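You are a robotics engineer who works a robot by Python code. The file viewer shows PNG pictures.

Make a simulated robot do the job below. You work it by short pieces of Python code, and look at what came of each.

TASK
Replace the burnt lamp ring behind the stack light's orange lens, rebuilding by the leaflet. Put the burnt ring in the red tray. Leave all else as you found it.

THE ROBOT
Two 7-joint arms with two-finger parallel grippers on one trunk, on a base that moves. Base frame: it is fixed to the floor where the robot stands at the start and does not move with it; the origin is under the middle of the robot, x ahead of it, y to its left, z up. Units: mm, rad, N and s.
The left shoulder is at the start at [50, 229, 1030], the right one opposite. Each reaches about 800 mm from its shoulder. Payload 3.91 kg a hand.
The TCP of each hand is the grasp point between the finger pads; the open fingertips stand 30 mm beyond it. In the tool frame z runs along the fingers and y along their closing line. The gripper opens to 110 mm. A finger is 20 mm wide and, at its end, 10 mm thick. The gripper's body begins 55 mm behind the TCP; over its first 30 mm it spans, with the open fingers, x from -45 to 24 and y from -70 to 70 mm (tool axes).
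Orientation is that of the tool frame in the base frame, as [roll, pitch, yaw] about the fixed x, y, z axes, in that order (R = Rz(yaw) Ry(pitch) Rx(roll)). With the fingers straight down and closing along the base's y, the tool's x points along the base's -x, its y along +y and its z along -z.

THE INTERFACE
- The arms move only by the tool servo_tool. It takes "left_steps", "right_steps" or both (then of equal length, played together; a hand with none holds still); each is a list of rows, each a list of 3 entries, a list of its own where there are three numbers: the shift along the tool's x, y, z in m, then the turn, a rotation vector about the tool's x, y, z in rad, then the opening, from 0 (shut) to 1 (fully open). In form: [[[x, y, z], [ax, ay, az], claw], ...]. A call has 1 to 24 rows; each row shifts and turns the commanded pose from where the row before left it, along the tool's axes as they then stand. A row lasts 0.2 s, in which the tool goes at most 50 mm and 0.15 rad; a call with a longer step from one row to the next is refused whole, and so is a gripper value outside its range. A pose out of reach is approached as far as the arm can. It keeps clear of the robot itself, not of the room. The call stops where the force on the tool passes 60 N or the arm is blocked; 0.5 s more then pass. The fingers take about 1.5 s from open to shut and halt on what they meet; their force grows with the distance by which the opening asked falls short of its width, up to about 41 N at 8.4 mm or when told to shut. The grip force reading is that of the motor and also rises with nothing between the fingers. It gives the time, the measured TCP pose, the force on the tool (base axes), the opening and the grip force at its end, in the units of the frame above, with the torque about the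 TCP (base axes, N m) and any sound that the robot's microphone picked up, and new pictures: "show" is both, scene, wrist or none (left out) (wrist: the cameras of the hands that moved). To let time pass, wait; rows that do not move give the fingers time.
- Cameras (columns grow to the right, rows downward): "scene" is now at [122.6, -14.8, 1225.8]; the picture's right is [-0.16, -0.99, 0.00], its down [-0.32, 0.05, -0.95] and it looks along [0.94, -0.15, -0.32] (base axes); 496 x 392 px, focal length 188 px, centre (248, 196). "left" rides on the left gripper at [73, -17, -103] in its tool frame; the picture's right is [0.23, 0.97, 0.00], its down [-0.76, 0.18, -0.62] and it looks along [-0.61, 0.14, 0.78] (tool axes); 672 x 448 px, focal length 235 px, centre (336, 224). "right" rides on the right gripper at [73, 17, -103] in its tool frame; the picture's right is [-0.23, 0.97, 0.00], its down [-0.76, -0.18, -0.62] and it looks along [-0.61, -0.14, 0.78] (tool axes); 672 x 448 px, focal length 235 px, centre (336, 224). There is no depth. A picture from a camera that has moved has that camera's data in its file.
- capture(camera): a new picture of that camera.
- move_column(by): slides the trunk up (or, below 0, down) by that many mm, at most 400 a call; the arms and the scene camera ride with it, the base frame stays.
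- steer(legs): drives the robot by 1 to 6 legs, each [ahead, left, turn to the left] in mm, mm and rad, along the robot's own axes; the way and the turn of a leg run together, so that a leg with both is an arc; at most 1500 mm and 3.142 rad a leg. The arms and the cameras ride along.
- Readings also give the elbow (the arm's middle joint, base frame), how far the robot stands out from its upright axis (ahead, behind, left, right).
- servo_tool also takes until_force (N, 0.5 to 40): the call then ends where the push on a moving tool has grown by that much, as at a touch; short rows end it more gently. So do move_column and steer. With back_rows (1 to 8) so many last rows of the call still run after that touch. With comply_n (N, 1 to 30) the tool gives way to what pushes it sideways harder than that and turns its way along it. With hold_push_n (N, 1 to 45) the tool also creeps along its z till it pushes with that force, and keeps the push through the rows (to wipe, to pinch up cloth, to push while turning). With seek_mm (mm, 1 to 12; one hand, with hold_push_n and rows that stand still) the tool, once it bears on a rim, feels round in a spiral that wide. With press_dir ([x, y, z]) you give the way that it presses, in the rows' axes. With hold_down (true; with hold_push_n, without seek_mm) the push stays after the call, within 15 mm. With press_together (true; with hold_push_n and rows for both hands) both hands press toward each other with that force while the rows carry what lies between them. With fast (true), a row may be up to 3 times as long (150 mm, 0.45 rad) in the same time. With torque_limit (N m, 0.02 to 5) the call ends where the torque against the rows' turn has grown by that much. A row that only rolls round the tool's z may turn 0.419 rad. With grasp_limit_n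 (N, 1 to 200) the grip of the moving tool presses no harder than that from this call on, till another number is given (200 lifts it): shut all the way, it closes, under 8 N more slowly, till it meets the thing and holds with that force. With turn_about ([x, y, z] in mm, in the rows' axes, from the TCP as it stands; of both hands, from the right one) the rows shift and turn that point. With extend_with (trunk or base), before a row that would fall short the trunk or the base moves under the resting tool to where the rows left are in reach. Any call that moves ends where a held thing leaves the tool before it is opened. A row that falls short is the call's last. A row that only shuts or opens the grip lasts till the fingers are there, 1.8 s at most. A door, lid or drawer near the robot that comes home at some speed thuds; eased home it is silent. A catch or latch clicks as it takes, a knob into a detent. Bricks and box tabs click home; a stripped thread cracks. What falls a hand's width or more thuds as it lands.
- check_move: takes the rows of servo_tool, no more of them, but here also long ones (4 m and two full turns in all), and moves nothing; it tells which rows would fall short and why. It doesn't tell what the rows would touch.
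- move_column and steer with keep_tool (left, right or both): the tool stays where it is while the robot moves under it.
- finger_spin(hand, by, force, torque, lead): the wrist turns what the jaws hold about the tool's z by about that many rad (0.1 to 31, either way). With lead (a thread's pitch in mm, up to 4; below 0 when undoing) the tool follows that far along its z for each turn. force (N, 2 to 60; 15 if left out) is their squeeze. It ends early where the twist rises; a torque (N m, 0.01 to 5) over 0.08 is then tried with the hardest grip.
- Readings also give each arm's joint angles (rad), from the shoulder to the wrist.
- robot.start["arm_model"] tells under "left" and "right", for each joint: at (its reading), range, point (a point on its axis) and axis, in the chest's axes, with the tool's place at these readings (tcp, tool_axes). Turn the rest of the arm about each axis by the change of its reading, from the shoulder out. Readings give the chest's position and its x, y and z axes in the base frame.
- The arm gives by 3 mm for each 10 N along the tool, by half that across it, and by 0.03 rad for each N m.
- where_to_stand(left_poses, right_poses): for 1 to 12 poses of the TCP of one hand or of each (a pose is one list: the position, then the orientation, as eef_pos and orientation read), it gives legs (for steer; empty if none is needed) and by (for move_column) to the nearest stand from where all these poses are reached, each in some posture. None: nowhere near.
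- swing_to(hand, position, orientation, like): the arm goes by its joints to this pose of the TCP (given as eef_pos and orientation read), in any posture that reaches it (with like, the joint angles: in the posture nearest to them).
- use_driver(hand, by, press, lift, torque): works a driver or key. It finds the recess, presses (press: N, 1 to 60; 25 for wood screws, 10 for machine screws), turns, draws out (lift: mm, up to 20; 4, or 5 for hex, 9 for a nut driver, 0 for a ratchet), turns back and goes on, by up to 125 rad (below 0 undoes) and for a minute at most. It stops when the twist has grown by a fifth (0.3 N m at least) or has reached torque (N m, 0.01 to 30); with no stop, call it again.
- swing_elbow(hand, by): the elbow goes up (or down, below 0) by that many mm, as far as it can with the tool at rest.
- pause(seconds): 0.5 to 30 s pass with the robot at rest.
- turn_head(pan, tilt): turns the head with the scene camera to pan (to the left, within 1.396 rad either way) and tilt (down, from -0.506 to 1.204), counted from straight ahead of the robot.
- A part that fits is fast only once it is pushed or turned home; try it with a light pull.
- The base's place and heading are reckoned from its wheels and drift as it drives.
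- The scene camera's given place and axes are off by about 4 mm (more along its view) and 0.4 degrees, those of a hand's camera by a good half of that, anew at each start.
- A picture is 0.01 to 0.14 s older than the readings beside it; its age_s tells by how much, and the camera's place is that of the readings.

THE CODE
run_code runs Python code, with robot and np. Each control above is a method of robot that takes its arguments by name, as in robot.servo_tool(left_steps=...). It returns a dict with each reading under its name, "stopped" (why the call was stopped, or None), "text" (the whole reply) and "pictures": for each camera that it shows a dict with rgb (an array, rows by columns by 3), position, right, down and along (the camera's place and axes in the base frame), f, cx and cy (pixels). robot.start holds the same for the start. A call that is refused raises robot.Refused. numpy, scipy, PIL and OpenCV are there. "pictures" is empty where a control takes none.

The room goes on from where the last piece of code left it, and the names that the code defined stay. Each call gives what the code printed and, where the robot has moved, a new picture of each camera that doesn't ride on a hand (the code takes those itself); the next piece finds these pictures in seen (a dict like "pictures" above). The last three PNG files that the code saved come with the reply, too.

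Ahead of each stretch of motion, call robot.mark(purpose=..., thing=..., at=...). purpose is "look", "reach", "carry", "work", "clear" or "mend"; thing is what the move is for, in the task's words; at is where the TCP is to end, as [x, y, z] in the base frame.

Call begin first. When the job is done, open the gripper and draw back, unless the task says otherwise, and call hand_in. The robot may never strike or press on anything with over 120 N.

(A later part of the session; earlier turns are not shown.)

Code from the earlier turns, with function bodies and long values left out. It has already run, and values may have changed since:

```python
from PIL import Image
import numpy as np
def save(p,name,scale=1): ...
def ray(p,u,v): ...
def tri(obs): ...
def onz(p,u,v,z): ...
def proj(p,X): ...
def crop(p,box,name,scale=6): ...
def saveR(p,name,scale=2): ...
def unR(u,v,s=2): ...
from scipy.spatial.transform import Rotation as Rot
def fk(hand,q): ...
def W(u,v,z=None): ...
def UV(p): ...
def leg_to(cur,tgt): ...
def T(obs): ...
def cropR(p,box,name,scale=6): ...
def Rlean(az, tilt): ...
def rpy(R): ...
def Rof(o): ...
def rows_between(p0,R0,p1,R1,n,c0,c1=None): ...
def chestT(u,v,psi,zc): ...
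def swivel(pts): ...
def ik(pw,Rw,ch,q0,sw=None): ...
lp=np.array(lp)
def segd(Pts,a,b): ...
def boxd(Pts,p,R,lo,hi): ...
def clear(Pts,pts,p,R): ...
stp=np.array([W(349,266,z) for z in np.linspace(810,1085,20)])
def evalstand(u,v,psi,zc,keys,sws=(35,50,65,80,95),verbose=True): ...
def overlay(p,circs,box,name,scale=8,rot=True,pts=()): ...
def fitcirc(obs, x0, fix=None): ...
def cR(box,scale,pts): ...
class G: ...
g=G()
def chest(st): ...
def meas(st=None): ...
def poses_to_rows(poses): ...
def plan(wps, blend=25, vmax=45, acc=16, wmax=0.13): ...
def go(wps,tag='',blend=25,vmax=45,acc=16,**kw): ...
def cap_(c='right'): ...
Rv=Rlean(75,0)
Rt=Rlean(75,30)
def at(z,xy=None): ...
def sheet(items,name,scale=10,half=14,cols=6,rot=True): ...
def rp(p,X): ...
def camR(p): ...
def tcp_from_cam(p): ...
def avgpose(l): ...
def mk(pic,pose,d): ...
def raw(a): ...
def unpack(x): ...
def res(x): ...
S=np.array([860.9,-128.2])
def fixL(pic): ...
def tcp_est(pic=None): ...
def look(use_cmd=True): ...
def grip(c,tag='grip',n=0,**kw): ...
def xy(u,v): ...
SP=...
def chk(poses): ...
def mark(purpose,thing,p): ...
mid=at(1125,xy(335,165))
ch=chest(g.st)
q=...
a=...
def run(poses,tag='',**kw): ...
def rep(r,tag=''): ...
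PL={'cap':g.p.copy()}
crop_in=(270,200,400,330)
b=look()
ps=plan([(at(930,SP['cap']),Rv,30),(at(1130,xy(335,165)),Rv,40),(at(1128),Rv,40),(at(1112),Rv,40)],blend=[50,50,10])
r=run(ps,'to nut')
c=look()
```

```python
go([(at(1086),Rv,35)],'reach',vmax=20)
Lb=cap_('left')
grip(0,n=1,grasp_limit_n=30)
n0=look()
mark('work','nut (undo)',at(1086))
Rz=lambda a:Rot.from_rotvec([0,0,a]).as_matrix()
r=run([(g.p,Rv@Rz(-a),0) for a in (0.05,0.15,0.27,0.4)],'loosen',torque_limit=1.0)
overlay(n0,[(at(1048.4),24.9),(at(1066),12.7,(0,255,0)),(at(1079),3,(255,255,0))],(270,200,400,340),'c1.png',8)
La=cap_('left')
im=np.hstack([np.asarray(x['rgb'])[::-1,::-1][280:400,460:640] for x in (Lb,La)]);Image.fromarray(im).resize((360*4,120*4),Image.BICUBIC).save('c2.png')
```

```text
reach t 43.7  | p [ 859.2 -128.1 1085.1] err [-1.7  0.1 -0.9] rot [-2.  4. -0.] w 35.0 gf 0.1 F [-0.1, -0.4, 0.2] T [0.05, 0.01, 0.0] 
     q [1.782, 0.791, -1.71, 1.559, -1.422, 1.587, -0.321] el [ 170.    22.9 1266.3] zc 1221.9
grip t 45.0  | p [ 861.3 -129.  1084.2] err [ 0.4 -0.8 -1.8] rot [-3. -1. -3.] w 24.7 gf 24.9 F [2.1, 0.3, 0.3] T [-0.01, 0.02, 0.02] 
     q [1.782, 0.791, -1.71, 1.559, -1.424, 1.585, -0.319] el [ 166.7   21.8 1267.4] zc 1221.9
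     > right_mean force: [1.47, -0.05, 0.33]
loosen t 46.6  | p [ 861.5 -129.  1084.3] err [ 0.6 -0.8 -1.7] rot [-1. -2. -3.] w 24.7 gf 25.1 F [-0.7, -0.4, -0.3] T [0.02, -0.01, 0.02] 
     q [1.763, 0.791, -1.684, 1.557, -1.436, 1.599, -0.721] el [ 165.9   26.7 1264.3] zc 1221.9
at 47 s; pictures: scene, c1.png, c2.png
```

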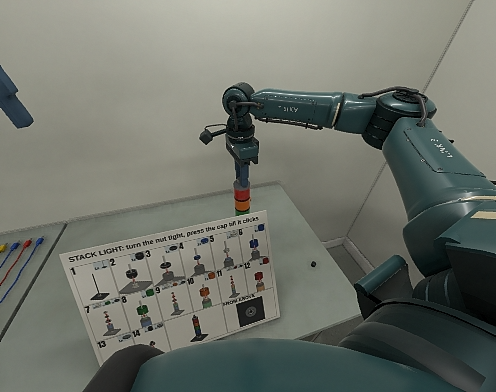

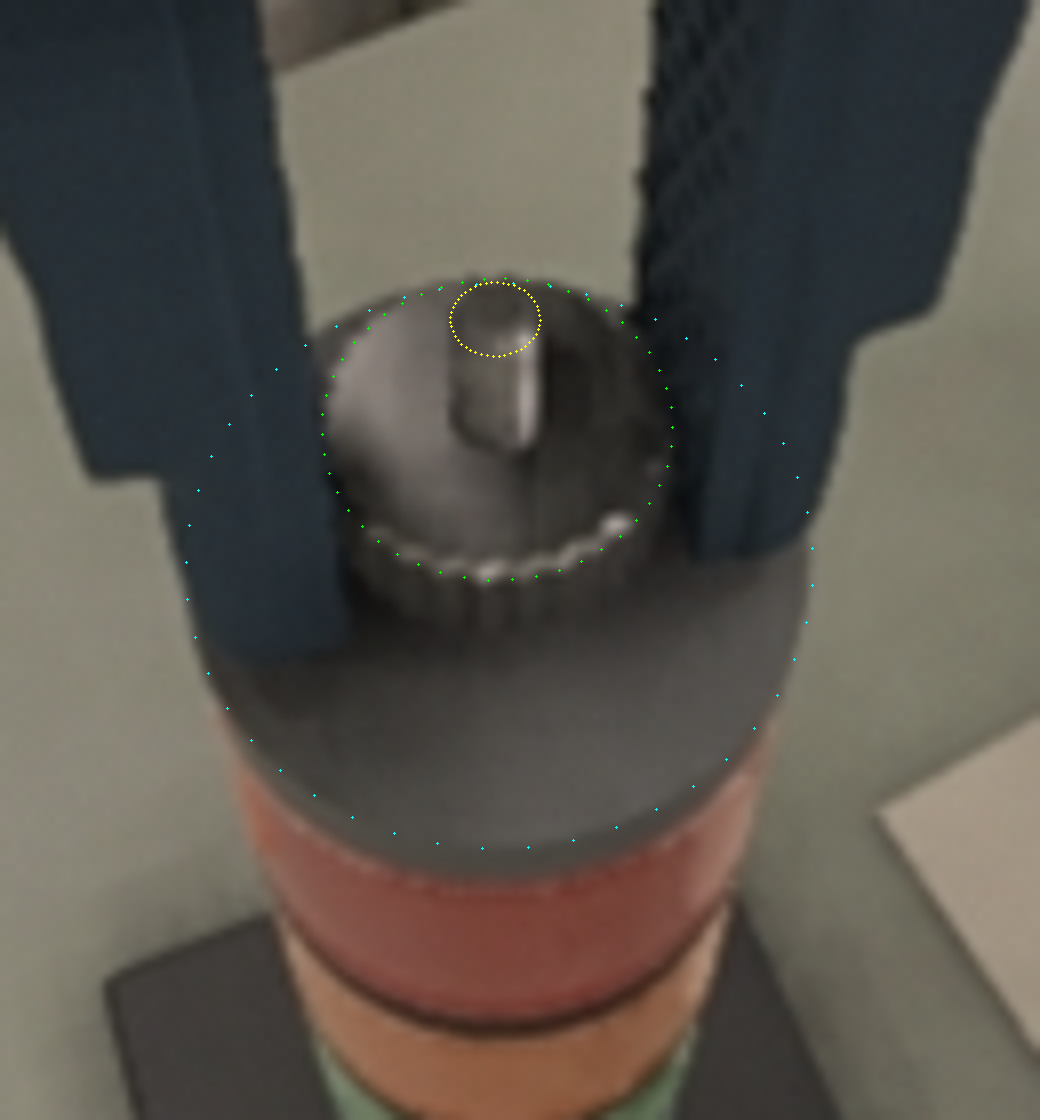

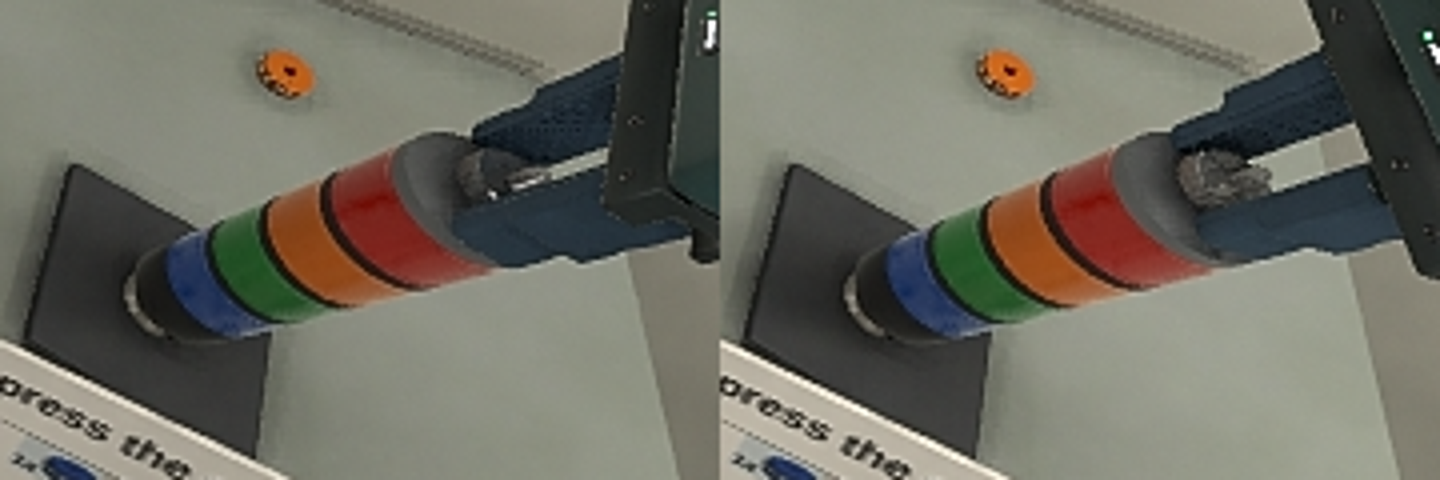

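```python
mark('work','nut (undo)',at(1090))
r=robot.finger_spin(hand='right',by=-19,force=15,lead=-1.0)
print(r['text']);g.st=r
n1=look(False);print(n1['pose'][0],Rot.from_matrix(Rv.T@n1['pose'][1]).as_rotvec())
overlay(n1,[(at(1048.4),24.9),(at(1066),12.7,(0,255,0)),(at(1079),3,(255,255,0))],(270,200,400,340),'c1.png',8)
overlay(fixL(cap_('left')),[(at(1066),12.7,(0,255,0))],(540,280,672,380),'c3.png',10)
```

```text
time: 107.2
left_eef_pos: [621.1, 176.5, 1339.8]
left_orientation: [3.141, 0.001, -2.769]
left_ft_force: [1.0, -0.3, -0.2]
left_mean force: [0.14, -0.05, -0.22]
left_ft_torque: [0.03, 0.0, 0.0]
left_width: 109.9
left_finger_force: 0.1
left_joint angles: [2.201, 0.513, -1.435, 1.499, -1.005, 2.018, -1.983]
left_elbow: [423.1, 352.1, 1386.7]
right_eef_pos: [860.5, -126.9, 1086.7]
right_orientation: [3.14, -0.002, -2.512]
right_ft_force: [-0.8, -0.8, -0.4]
right_mean force: [0.22, 0.16, 0.15]
right_ft_torque: [-0.01, 0.01, -0.01]
right_width: 38.9
right_finger_force: 0.1
right_joint angles: [1.489, 0.771, -1.278, 1.552, -1.632, 1.805, -2.634]
right_elbow: [722.5, -385.9, 1209.9]
trunk travel left (down, up): [-442.0, 61.0]
robot x, y, heading: [296.7, -83.8, 0.37]
stands out: [558.0, 295.0, 429.0, 501.0]
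chest position: [298.0, -86.8, 1221.9]
chest axes: [[0.9316, 0.3635, 0.0], [-0.3635, 0.9316, 0.0], [0.0, 0.0, 1.0]]
head pan, tilt: [-0.497, 0.702]
stops so far: 1
fingers rolled: -14.486
strokes: 6
[ 860.67700946 -127.79902785 1087.16684773] [ 1.64230220e-03  2.59453929e-03 -2.31650082e+00]
at 107 s; pictures: scene, c1.png, c3.png
```

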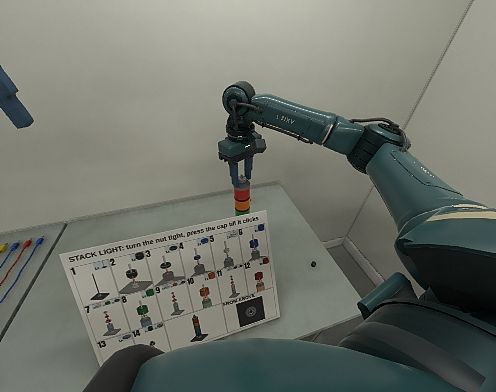

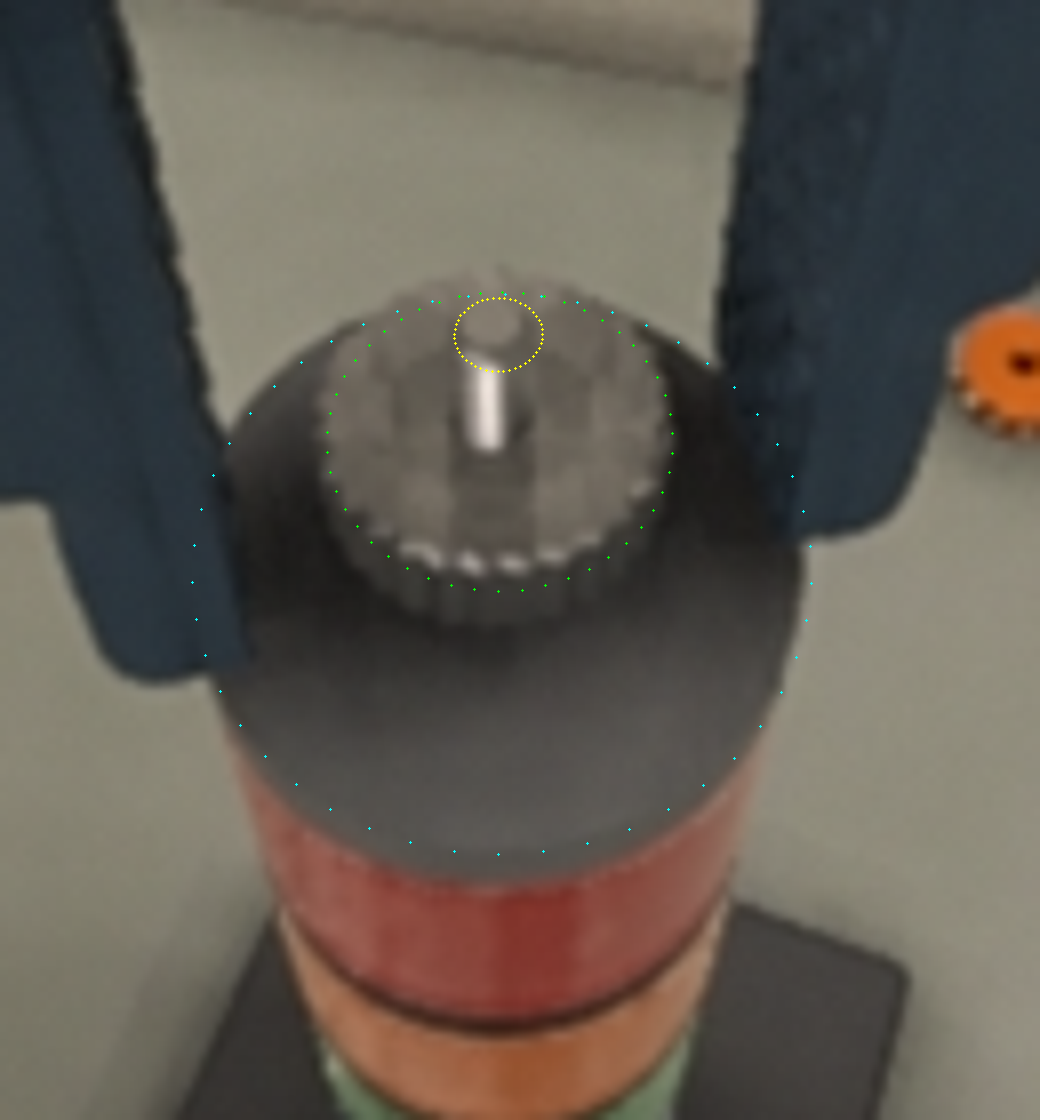

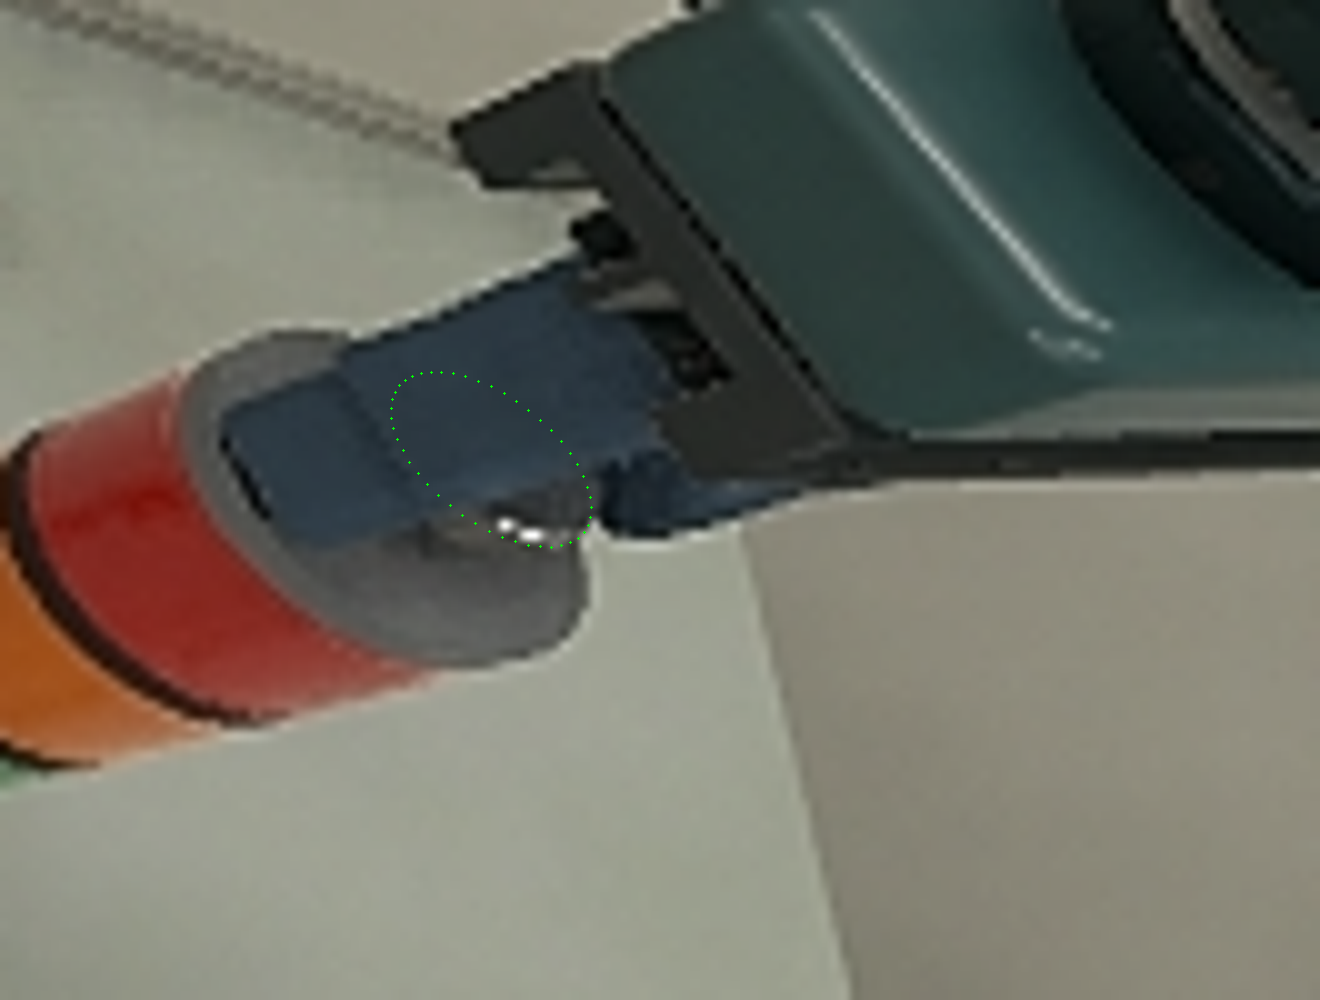

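```python
b6=(270,200,400,340)
nutp=cR(b6,8,[(322,420),(345,505),(410,555),(490,570),(570,555),(645,495),(672,420),(640,330),(570,285),(490,270),(400,295),(345,345)])
print(fitcirc([(n1,nutp)],[858,-123,1068,13],{0:S[0],1:S[1]}))
r=robot.finger_spin(hand='right',by=-31,force=15,lead=-1.0)
g.st=r
def short(r): print('\n'.join(l for l in r['text'].split('\n') if not l.startswith(('left_','chest','head','stands','trunk','robot x'))))
short(r)
n2=look(False);print(n2['pose'][0],Rot.from_matrix(Rv.T@n2['pose'][1]).as_rotvec())
overlay(n2,[(at(1048.4),24.9),(at(1066),12.7,(0,255,0)),(at(1079),3,(255,255,0))],b6,'c1.png',8)
overlay(fixL(cap_('left')),[(at(1066),12.7,(0,255,0))],(540,280,672,380),'c3.png',10)
```

```text
(array([ 860.9 , -128.2 , 1068.92,   12.68]), 0.24)
time: 162.7
right_eef_pos: [860.6, -129.0, 1094.4]
right_orientation: [3.141, -0.002, -2.507]
right_ft_force: [-0.6, 0.0, 0.0]
right_ft_torque: [0.0, 0.01, 0.0]
right_width: 24.7
right_finger_force: 12.7
right_joint angles: [1.531, 0.778, -1.321, 1.552, -1.602, 1.792, -2.637]
right_elbow: [719.7, -388.4, 1221.8]
stops so far: 1
fingers rolled: -12.566
strokes: 5
stopped: it has come off its thread and is still held
[ 860.2445686  -128.78543243 1094.4780689 ] [ 0.00350036  0.00239581 -2.32207176]
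at 163 s; pictures: scene, c1.png, c3.png
```

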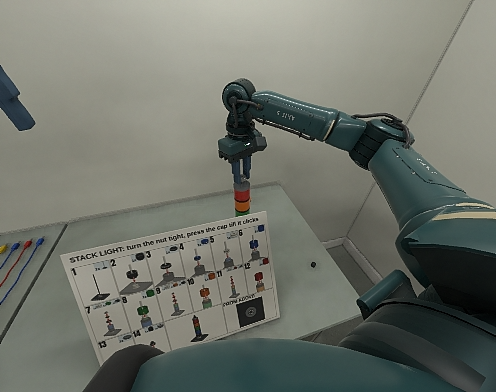

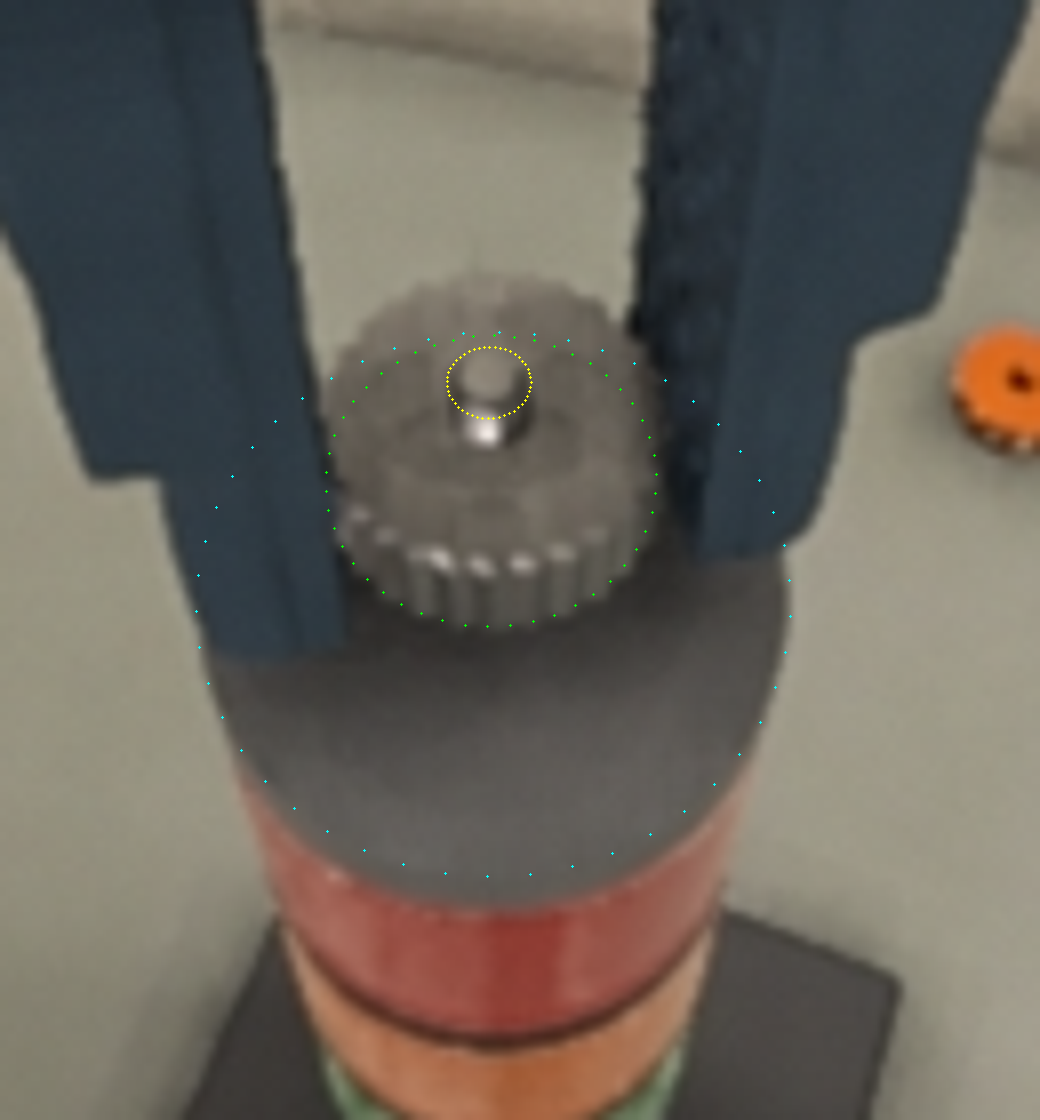

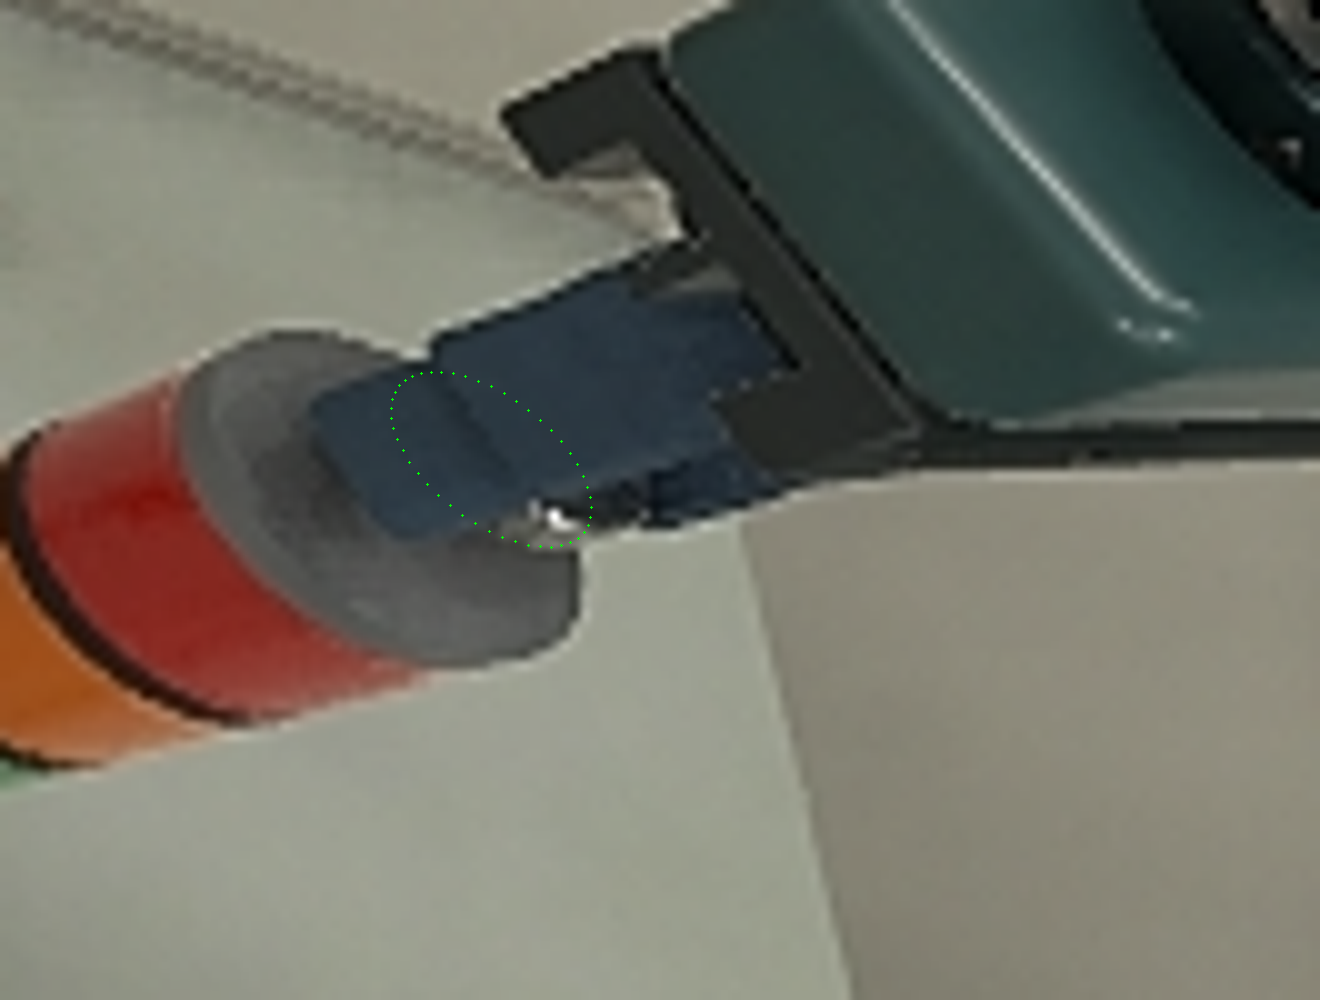

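```python
Rn=Rv@Rz(-2.321)
g.p,g.R,g.c=at(1094.4,[860.7,-128.4]),Rn,0
mark('carry','nut',at(838,SP['nut']))
ps=plan([(at(1128,g.p[:2]),Rn,0,12),(at(1135,g.p[:2]),Rn,0),(at(1135,xy(335,165)),Rn,0),(at(930,SP['nut']),Rn,0),(at(848,SP['nut']),Rn,0)],blend=[0,7,50,50])
chk(ps)
r=run(ps,'carry')
if not r['stopped']:
    r=run([(at(z,SP['nut']),Rn,0) for z in np.arange(846,826,-1.5)],'touch',until_force=2.0)
    a=look();overlay(a,[],b6,'c1.png',8)
```

```text
check 15 every row is in reach
carry t 166.1  | p [ 760.7 -337.4  849.1] err [-1.6 -1.7  1.1] rot [-1.  2.  1.] w 24.5 gf 27.3 F [0.6, 0.1, 0.7] T [0.01, -0.01, -0.03] 
     q [1.019, 1.396, -1.593, 1.902, -1.869, 1.075, -2.82] el [  25.2 -105.6 1186.6] zc 1225.9
touch t 169.1 STOP: stopped in row 13 (right hand): the force on the tool changed by as much as was asked; the commanded pose now lies on the row's line, as far along as the tool got | p [ 762.3 -335.7  833.2] err [ 0.  -0.   1.2] rot [-1.  2.  3.] w 24.5 gf 27.5 F [0.5, -0.1, 0.1] T [0.0, -0.02, 0.03] 
     q [0.991, 1.361, -1.606, 1.862, -1.888, 1.04, -2.815] el [  33.2 -100.  1179.8] zc 1225.9
at 169 s; pictures: scene, c1.png
```

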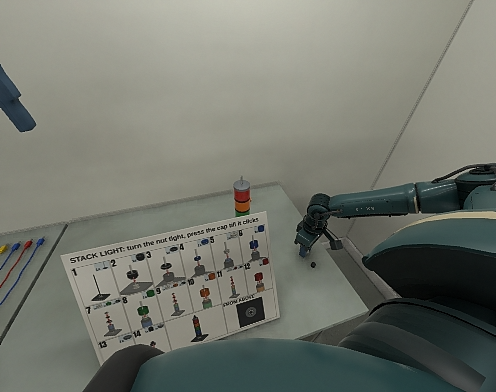

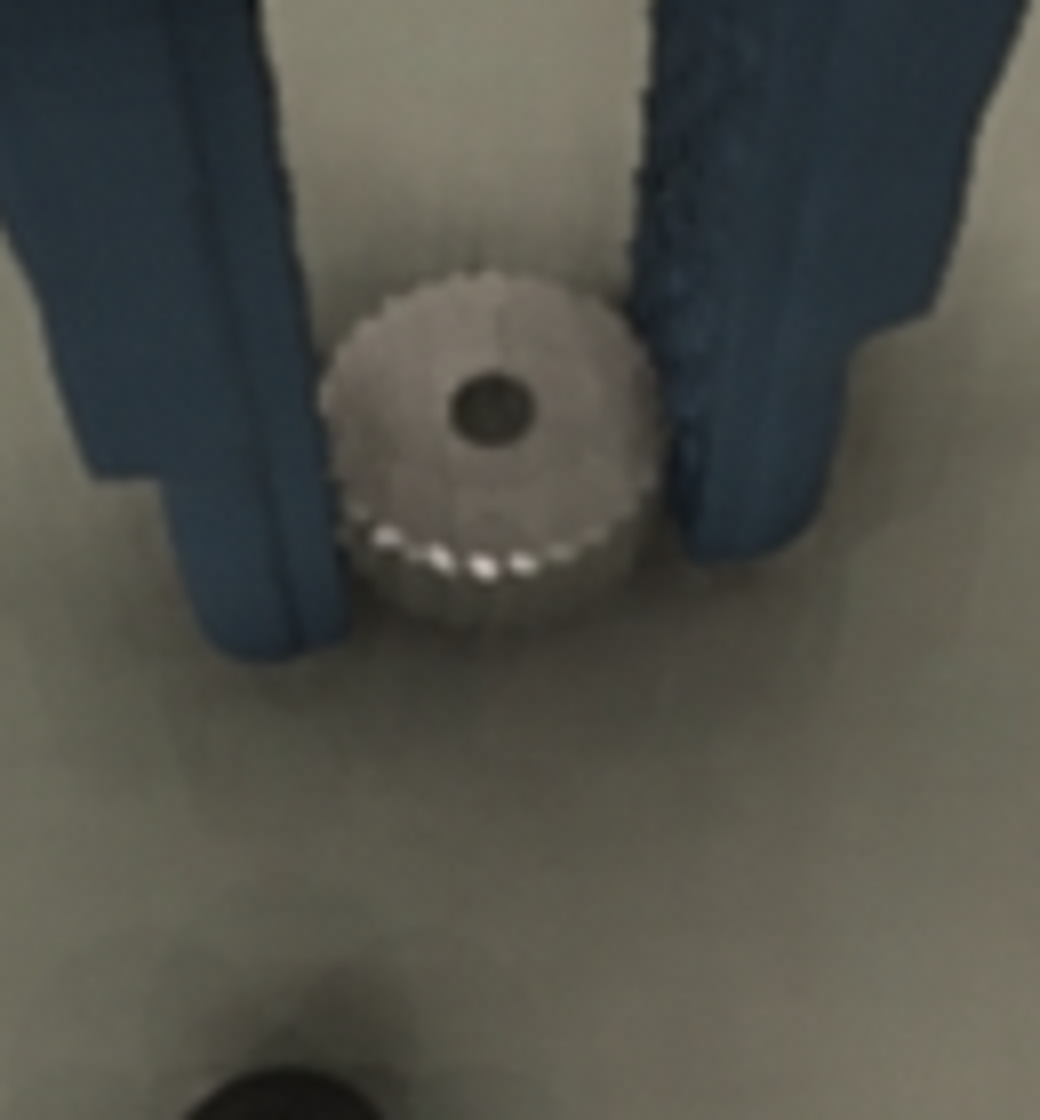

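```python
PL['nut']=g.p.copy();print(PL)
def Kp(zK,cxy=None,e=3.5,R=None):
    # TCP such that the fingers' lowest corner is at height zK, e mm from the part's axis on the lean side
    R=Rt if R is None else R;cxy=S if cxy is None else cxy
    l=-R[:,2].copy();l[2]=0;l/=np.linalg.norm(l)
    return at(zK,cxy)+e*l-R@np.array([-10,0,30.])
def sim(ps,step=2):
    q=np.array(g.st['right_joint angles']);ch=chest(g.st)
    for p,R,c in ps[::step]+[ps[-1]]:
        q,e,pts,s=ik(p,R,ch,q);print(UV(p),q.round(2),'sw',round(s),'leaf',round(clear(lp,pts,p,R)),'axis',round(clear(stp,pts,p,R)))
def mix(R0,R1,t): return R0@Rot.from_rotvec(t*Rot.from_matrix(R0.T@R1).as_rotvec()).as_matrix()
g.c=36
ps=plan([(at(862,SP['nut']),Rn,38),(at(1040,xy(290,85)),mix(Rn,Rt,0.5),55),(Kp(1085,xy(335,190)),mix(Rn,Rt,0.93),64),(Kp(1072),Rt,64)],blend=[15,50,30])
print(len(ps));sim(ps);chk(ps)
```

```text
{'cap': array([ 711.10153392, -345.17087354,  830.3       ]), 'nut': array([ 762.26685616, -335.67825538,  832.0084813 ])}
22
[222.   72.  842.7] [ 1.01  1.38 -1.59  1.89 -1.88  1.06 -2.81] sw 73 leaf 83 axis 160
[229.9  73.5 882.8] [ 1.07  1.42 -1.54  1.91 -1.77  1.17 -2.74] sw 77 leaf 88 axis 147
[244.7  76.3 921.5] [ 1.14  1.42 -1.48  1.87 -1.62  1.28 -2.59] sw 81 leaf 100 axis 132
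[259.5  79.2 960.2] [ 1.21  1.42 -1.42  1.82 -1.49  1.38 -2.41] sw 85 leaf 100 axis 133
[274.3  82.  998.8] [ 1.27  1.41 -1.37  1.76 -1.39  1.46 -2.2 ] sw 89 leaf 107 axis 137
[ 288.6   87.2 1035.4] [ 1.33  1.39 -1.33  1.7  -1.31  1.53 -1.98] sw 92 leaf 122 axis 129
[ 300.   107.6 1058. ] [ 1.37  1.35 -1.3   1.68 -1.26  1.52 -1.7 ] sw 95 leaf 138 axis 122
[ 310.8  131.7 1077.2] [ 1.4   1.32 -1.29  1.69 -1.23  1.49 -1.41] sw 96 leaf 147 axis 123
[ 321.5  155.9 1096.4] [ 1.43  1.29 -1.28  1.7  -1.23  1.44 -1.11] sw 98 leaf 130 axis 128
[ 332.7  184.5 1113. ] [ 1.47  1.24 -1.27  1.72 -1.25  1.38 -0.78] sw 99 leaf 125 axis 123
[ 345.   243.2 1104.8] [ 1.47  1.11 -1.3   1.73 -1.34  1.29 -0.51] sw 99 leaf 91 axis 84
[ 347.   253.5 1103. ] [ 1.47  1.09 -1.31  1.73 -1.36  1.28 -0.46] sw 99 leaf 85 axis 77
check 22 every row is in reach
at 169 s; pictures: scene
```

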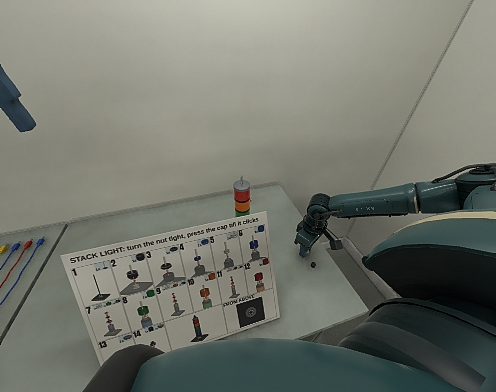

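```python
mark('clear','nut',at(862,SP['nut']))
g.c=0;grip(36,'open')
mark('reach','lid',Kp(1042.5))
ps=plan([(at(862,SP['nut']),Rn,38),(at(1040,xy(290,85)),mix(Rn,Rt,0.5),55),(Kp(1085,xy(335,190)),mix(Rn,Rt,0.93),64),(Kp(1066),Rt,64)],blend=[15,50,30])
r=run(ps,'to lid')
a=look();b7=(250,200,420,370)
def corners(pose,w): 
    p,R=pose;return [p+R@np.array([x,y*w/2,30]) for x in(-10,10) for y in(-1,1)]
overlay(a,[(at(1048.4),24.9),(at(1079),3,(255,255,0))],b7,'c1.png',7,pts=corners(a['pose'],64))
bLL=(500,260,672,400)
overlay(fixL(cap_('left')),[(at(1048.4),24.9)],bLL,'c3.png',8,pts=corners(a['pose'],64)+[at(1080)])
```

```text
open t 169.6  | p [ 762.3 -335.7  833.1] err [ 0.  -0.   1.1] rot [-1.  2.  3.] w 36.5 gf 0.1 F [-0.2, 1.5, 0.4] T [-0.02, 0.01, -0.04] 
     q [0.991, 1.361, -1.606, 1.862, -1.888, 1.04, -2.815] el [  33.2 -100.  1179.8] zc 1225.9
     > right_mean force: [0.08, -0.19, -0.14]
to lid t 174.5  | p [ 859.2 -136.5 1097. ] err [-0.6  1.5  0. ] rot [1. 7. 4.] w 64.0 gf 0.0 F [0.3, -0.6, 0.2] T [-0.01, 0.0, 0.0] 
     q [1.429, 1.084, -1.274, 1.728, -1.374, 1.283, -0.466] el [ 115.1  -49.1 1209.5] zc 1225.4
at 174 s; pictures: scene, c1.png, c3.png
```

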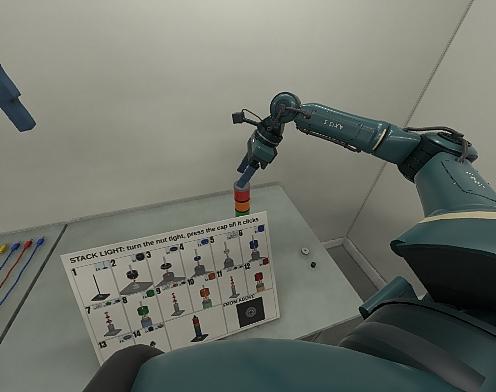

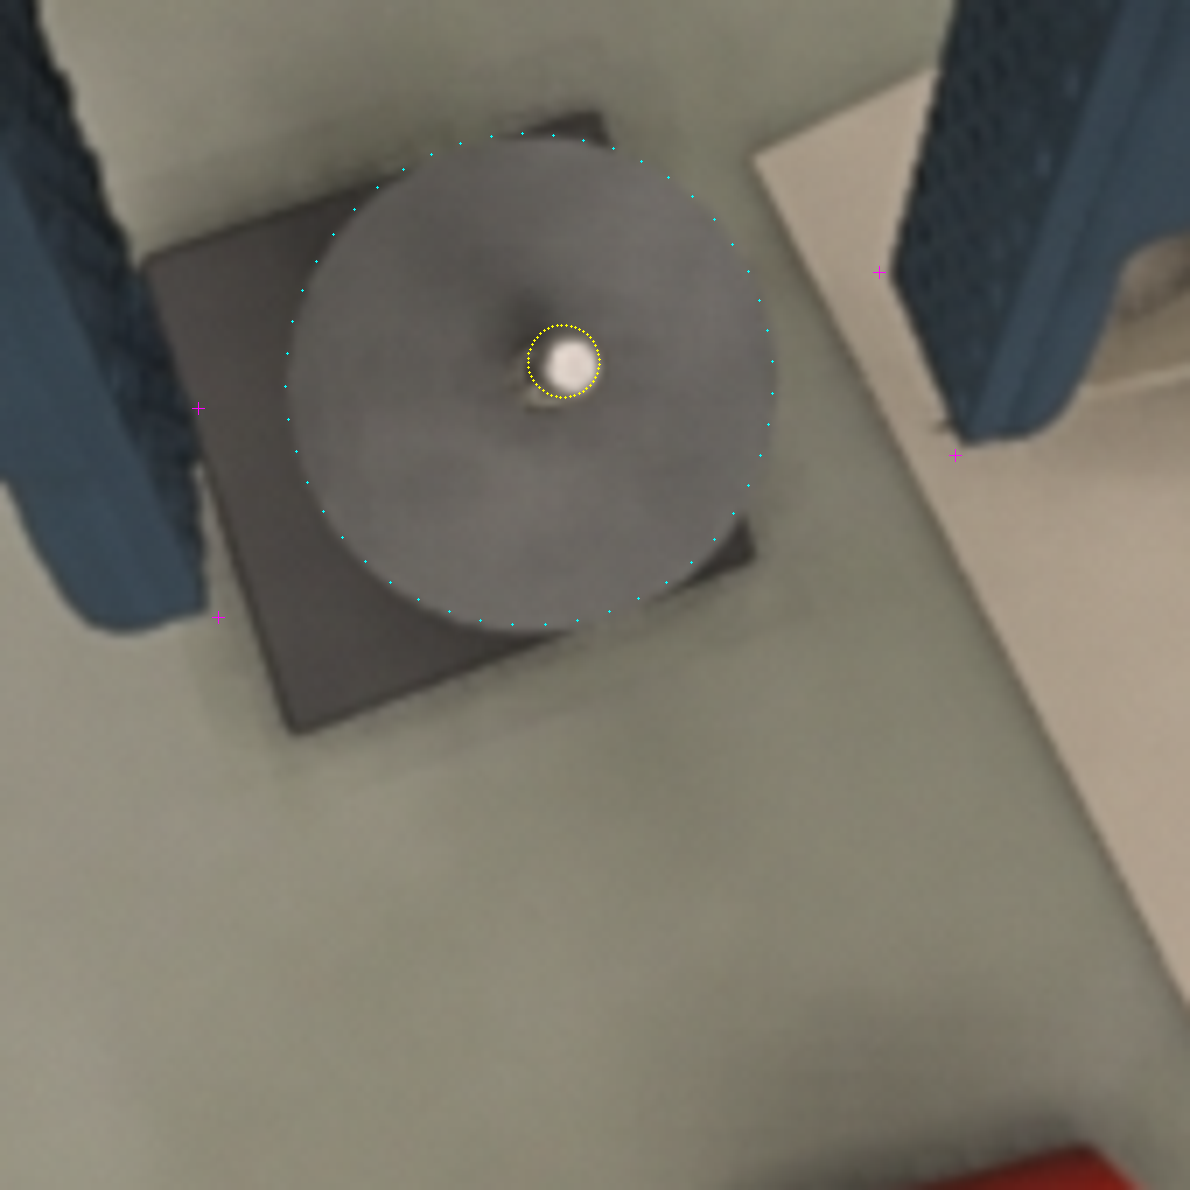

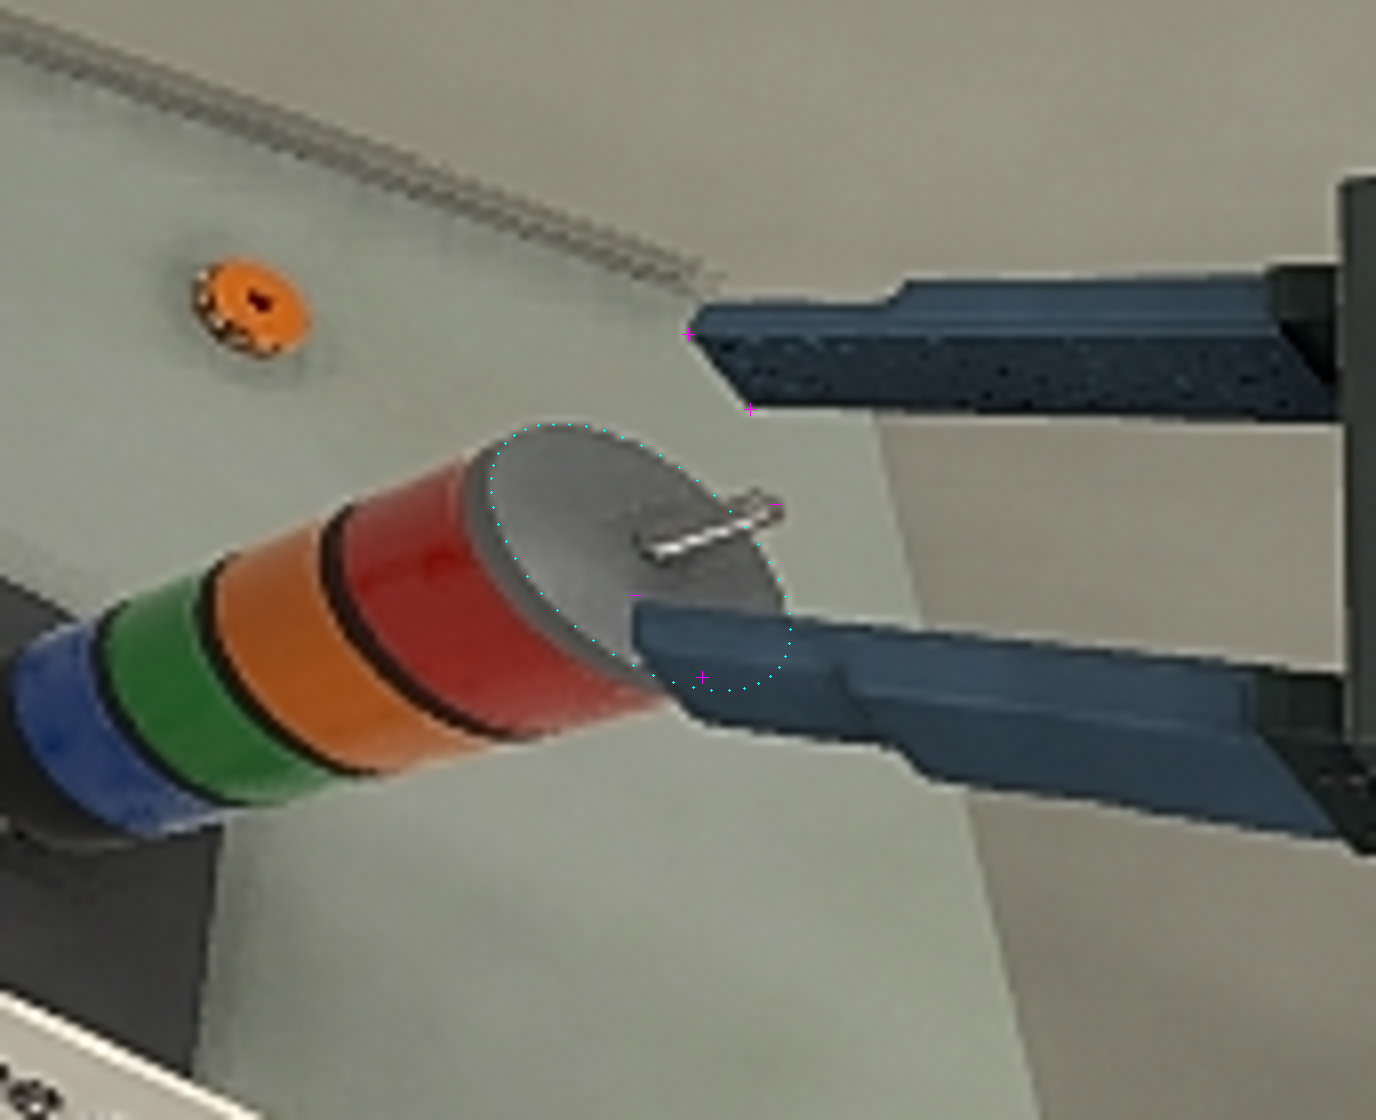

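```python
def duo(name,circs=(),box=b7,use_cmd=True,lbox=(490,250,672,420),pts=()):
    a=look(use_cmd);w=g.st['right_width']
    overlay(a,circs,box,'t1.png',5,pts=list(pts));overlay(fixL(cap_('left')),[],lbox,'t2.png',5,pts=corners(a['pose'],w))
    i1,i2=Image.open('t1.png'),Image.open('t2.png')
    o=Image.new('RGB',(i1.width+i2.width,max(i1.height,i2.height)));o.paste(i1,(0,0));o.paste(i2,(i1.width,0))
    import os;os.remove('t1.png');os.remove('t2.png');o.save(name);return a
REF={}
go([(Kp(1042.5),Rt,60)],'down',vmax=15)
grip(0,n=1,grasp_limit_n=18)
REF['lid']=duo('c1.png',[(at(1048.4),24.9),(at(1080),2.2,(255,255,0))]);REF['lid']['cmd']=g.p.copy()
mark('carry','lid',Kp(801.5,SP['lid']))
r=go([(Kp(1056),Rt,0)],'lift',vmax=8,until_force=6)
duo('c2.png');
```

```text
down t 175.4  | p [ 860.  -137.3 1073. ] err [ 0.2  0.7 -0.5] rot [1. 6. 3.] w 59.4 gf 0.0 F [-0.6, 0.1, 0.6] T [-0.03, 0.01, 0.01] 
     q [1.401, 1.096, -1.319, 1.735, -1.388, 1.216, -0.489] el [ 110.5  -51.5 1205.8] zc 1226.9
grip t 176.6  | p [ 859.9 -137.3 1073. ] err [ 0.1  0.7 -0.5] rot [1. 6. 3.] w 48.6 gf 15.6 F [0.7, 0.4, 0.2] T [0.01, -0.01, 0.01] 
     q [1.401, 1.096, -1.319, 1.735, -1.386, 1.218, -0.489] el [ 110.5  -51.5 1205.8] zc 1226.9
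     > right_mean force: [0.07, 0.03, 0.11]
lift t 177.6  | p [ 858.7 -137.4 1086.9] err [-1.1  0.6 -0.1] rot [1. 6. 3.] w 48.6 gf 15.7 F [-0.3, -0.1, -0.6] T [-0.02, -0.01, -0.01] 
     q [1.424, 1.091, -1.306, 1.731, -1.375, 1.248, -0.478] el [ 114.5  -47.4 1209.3] zc 1226.9
at 178 s; pictures: scene, c1.png, c2.png
```

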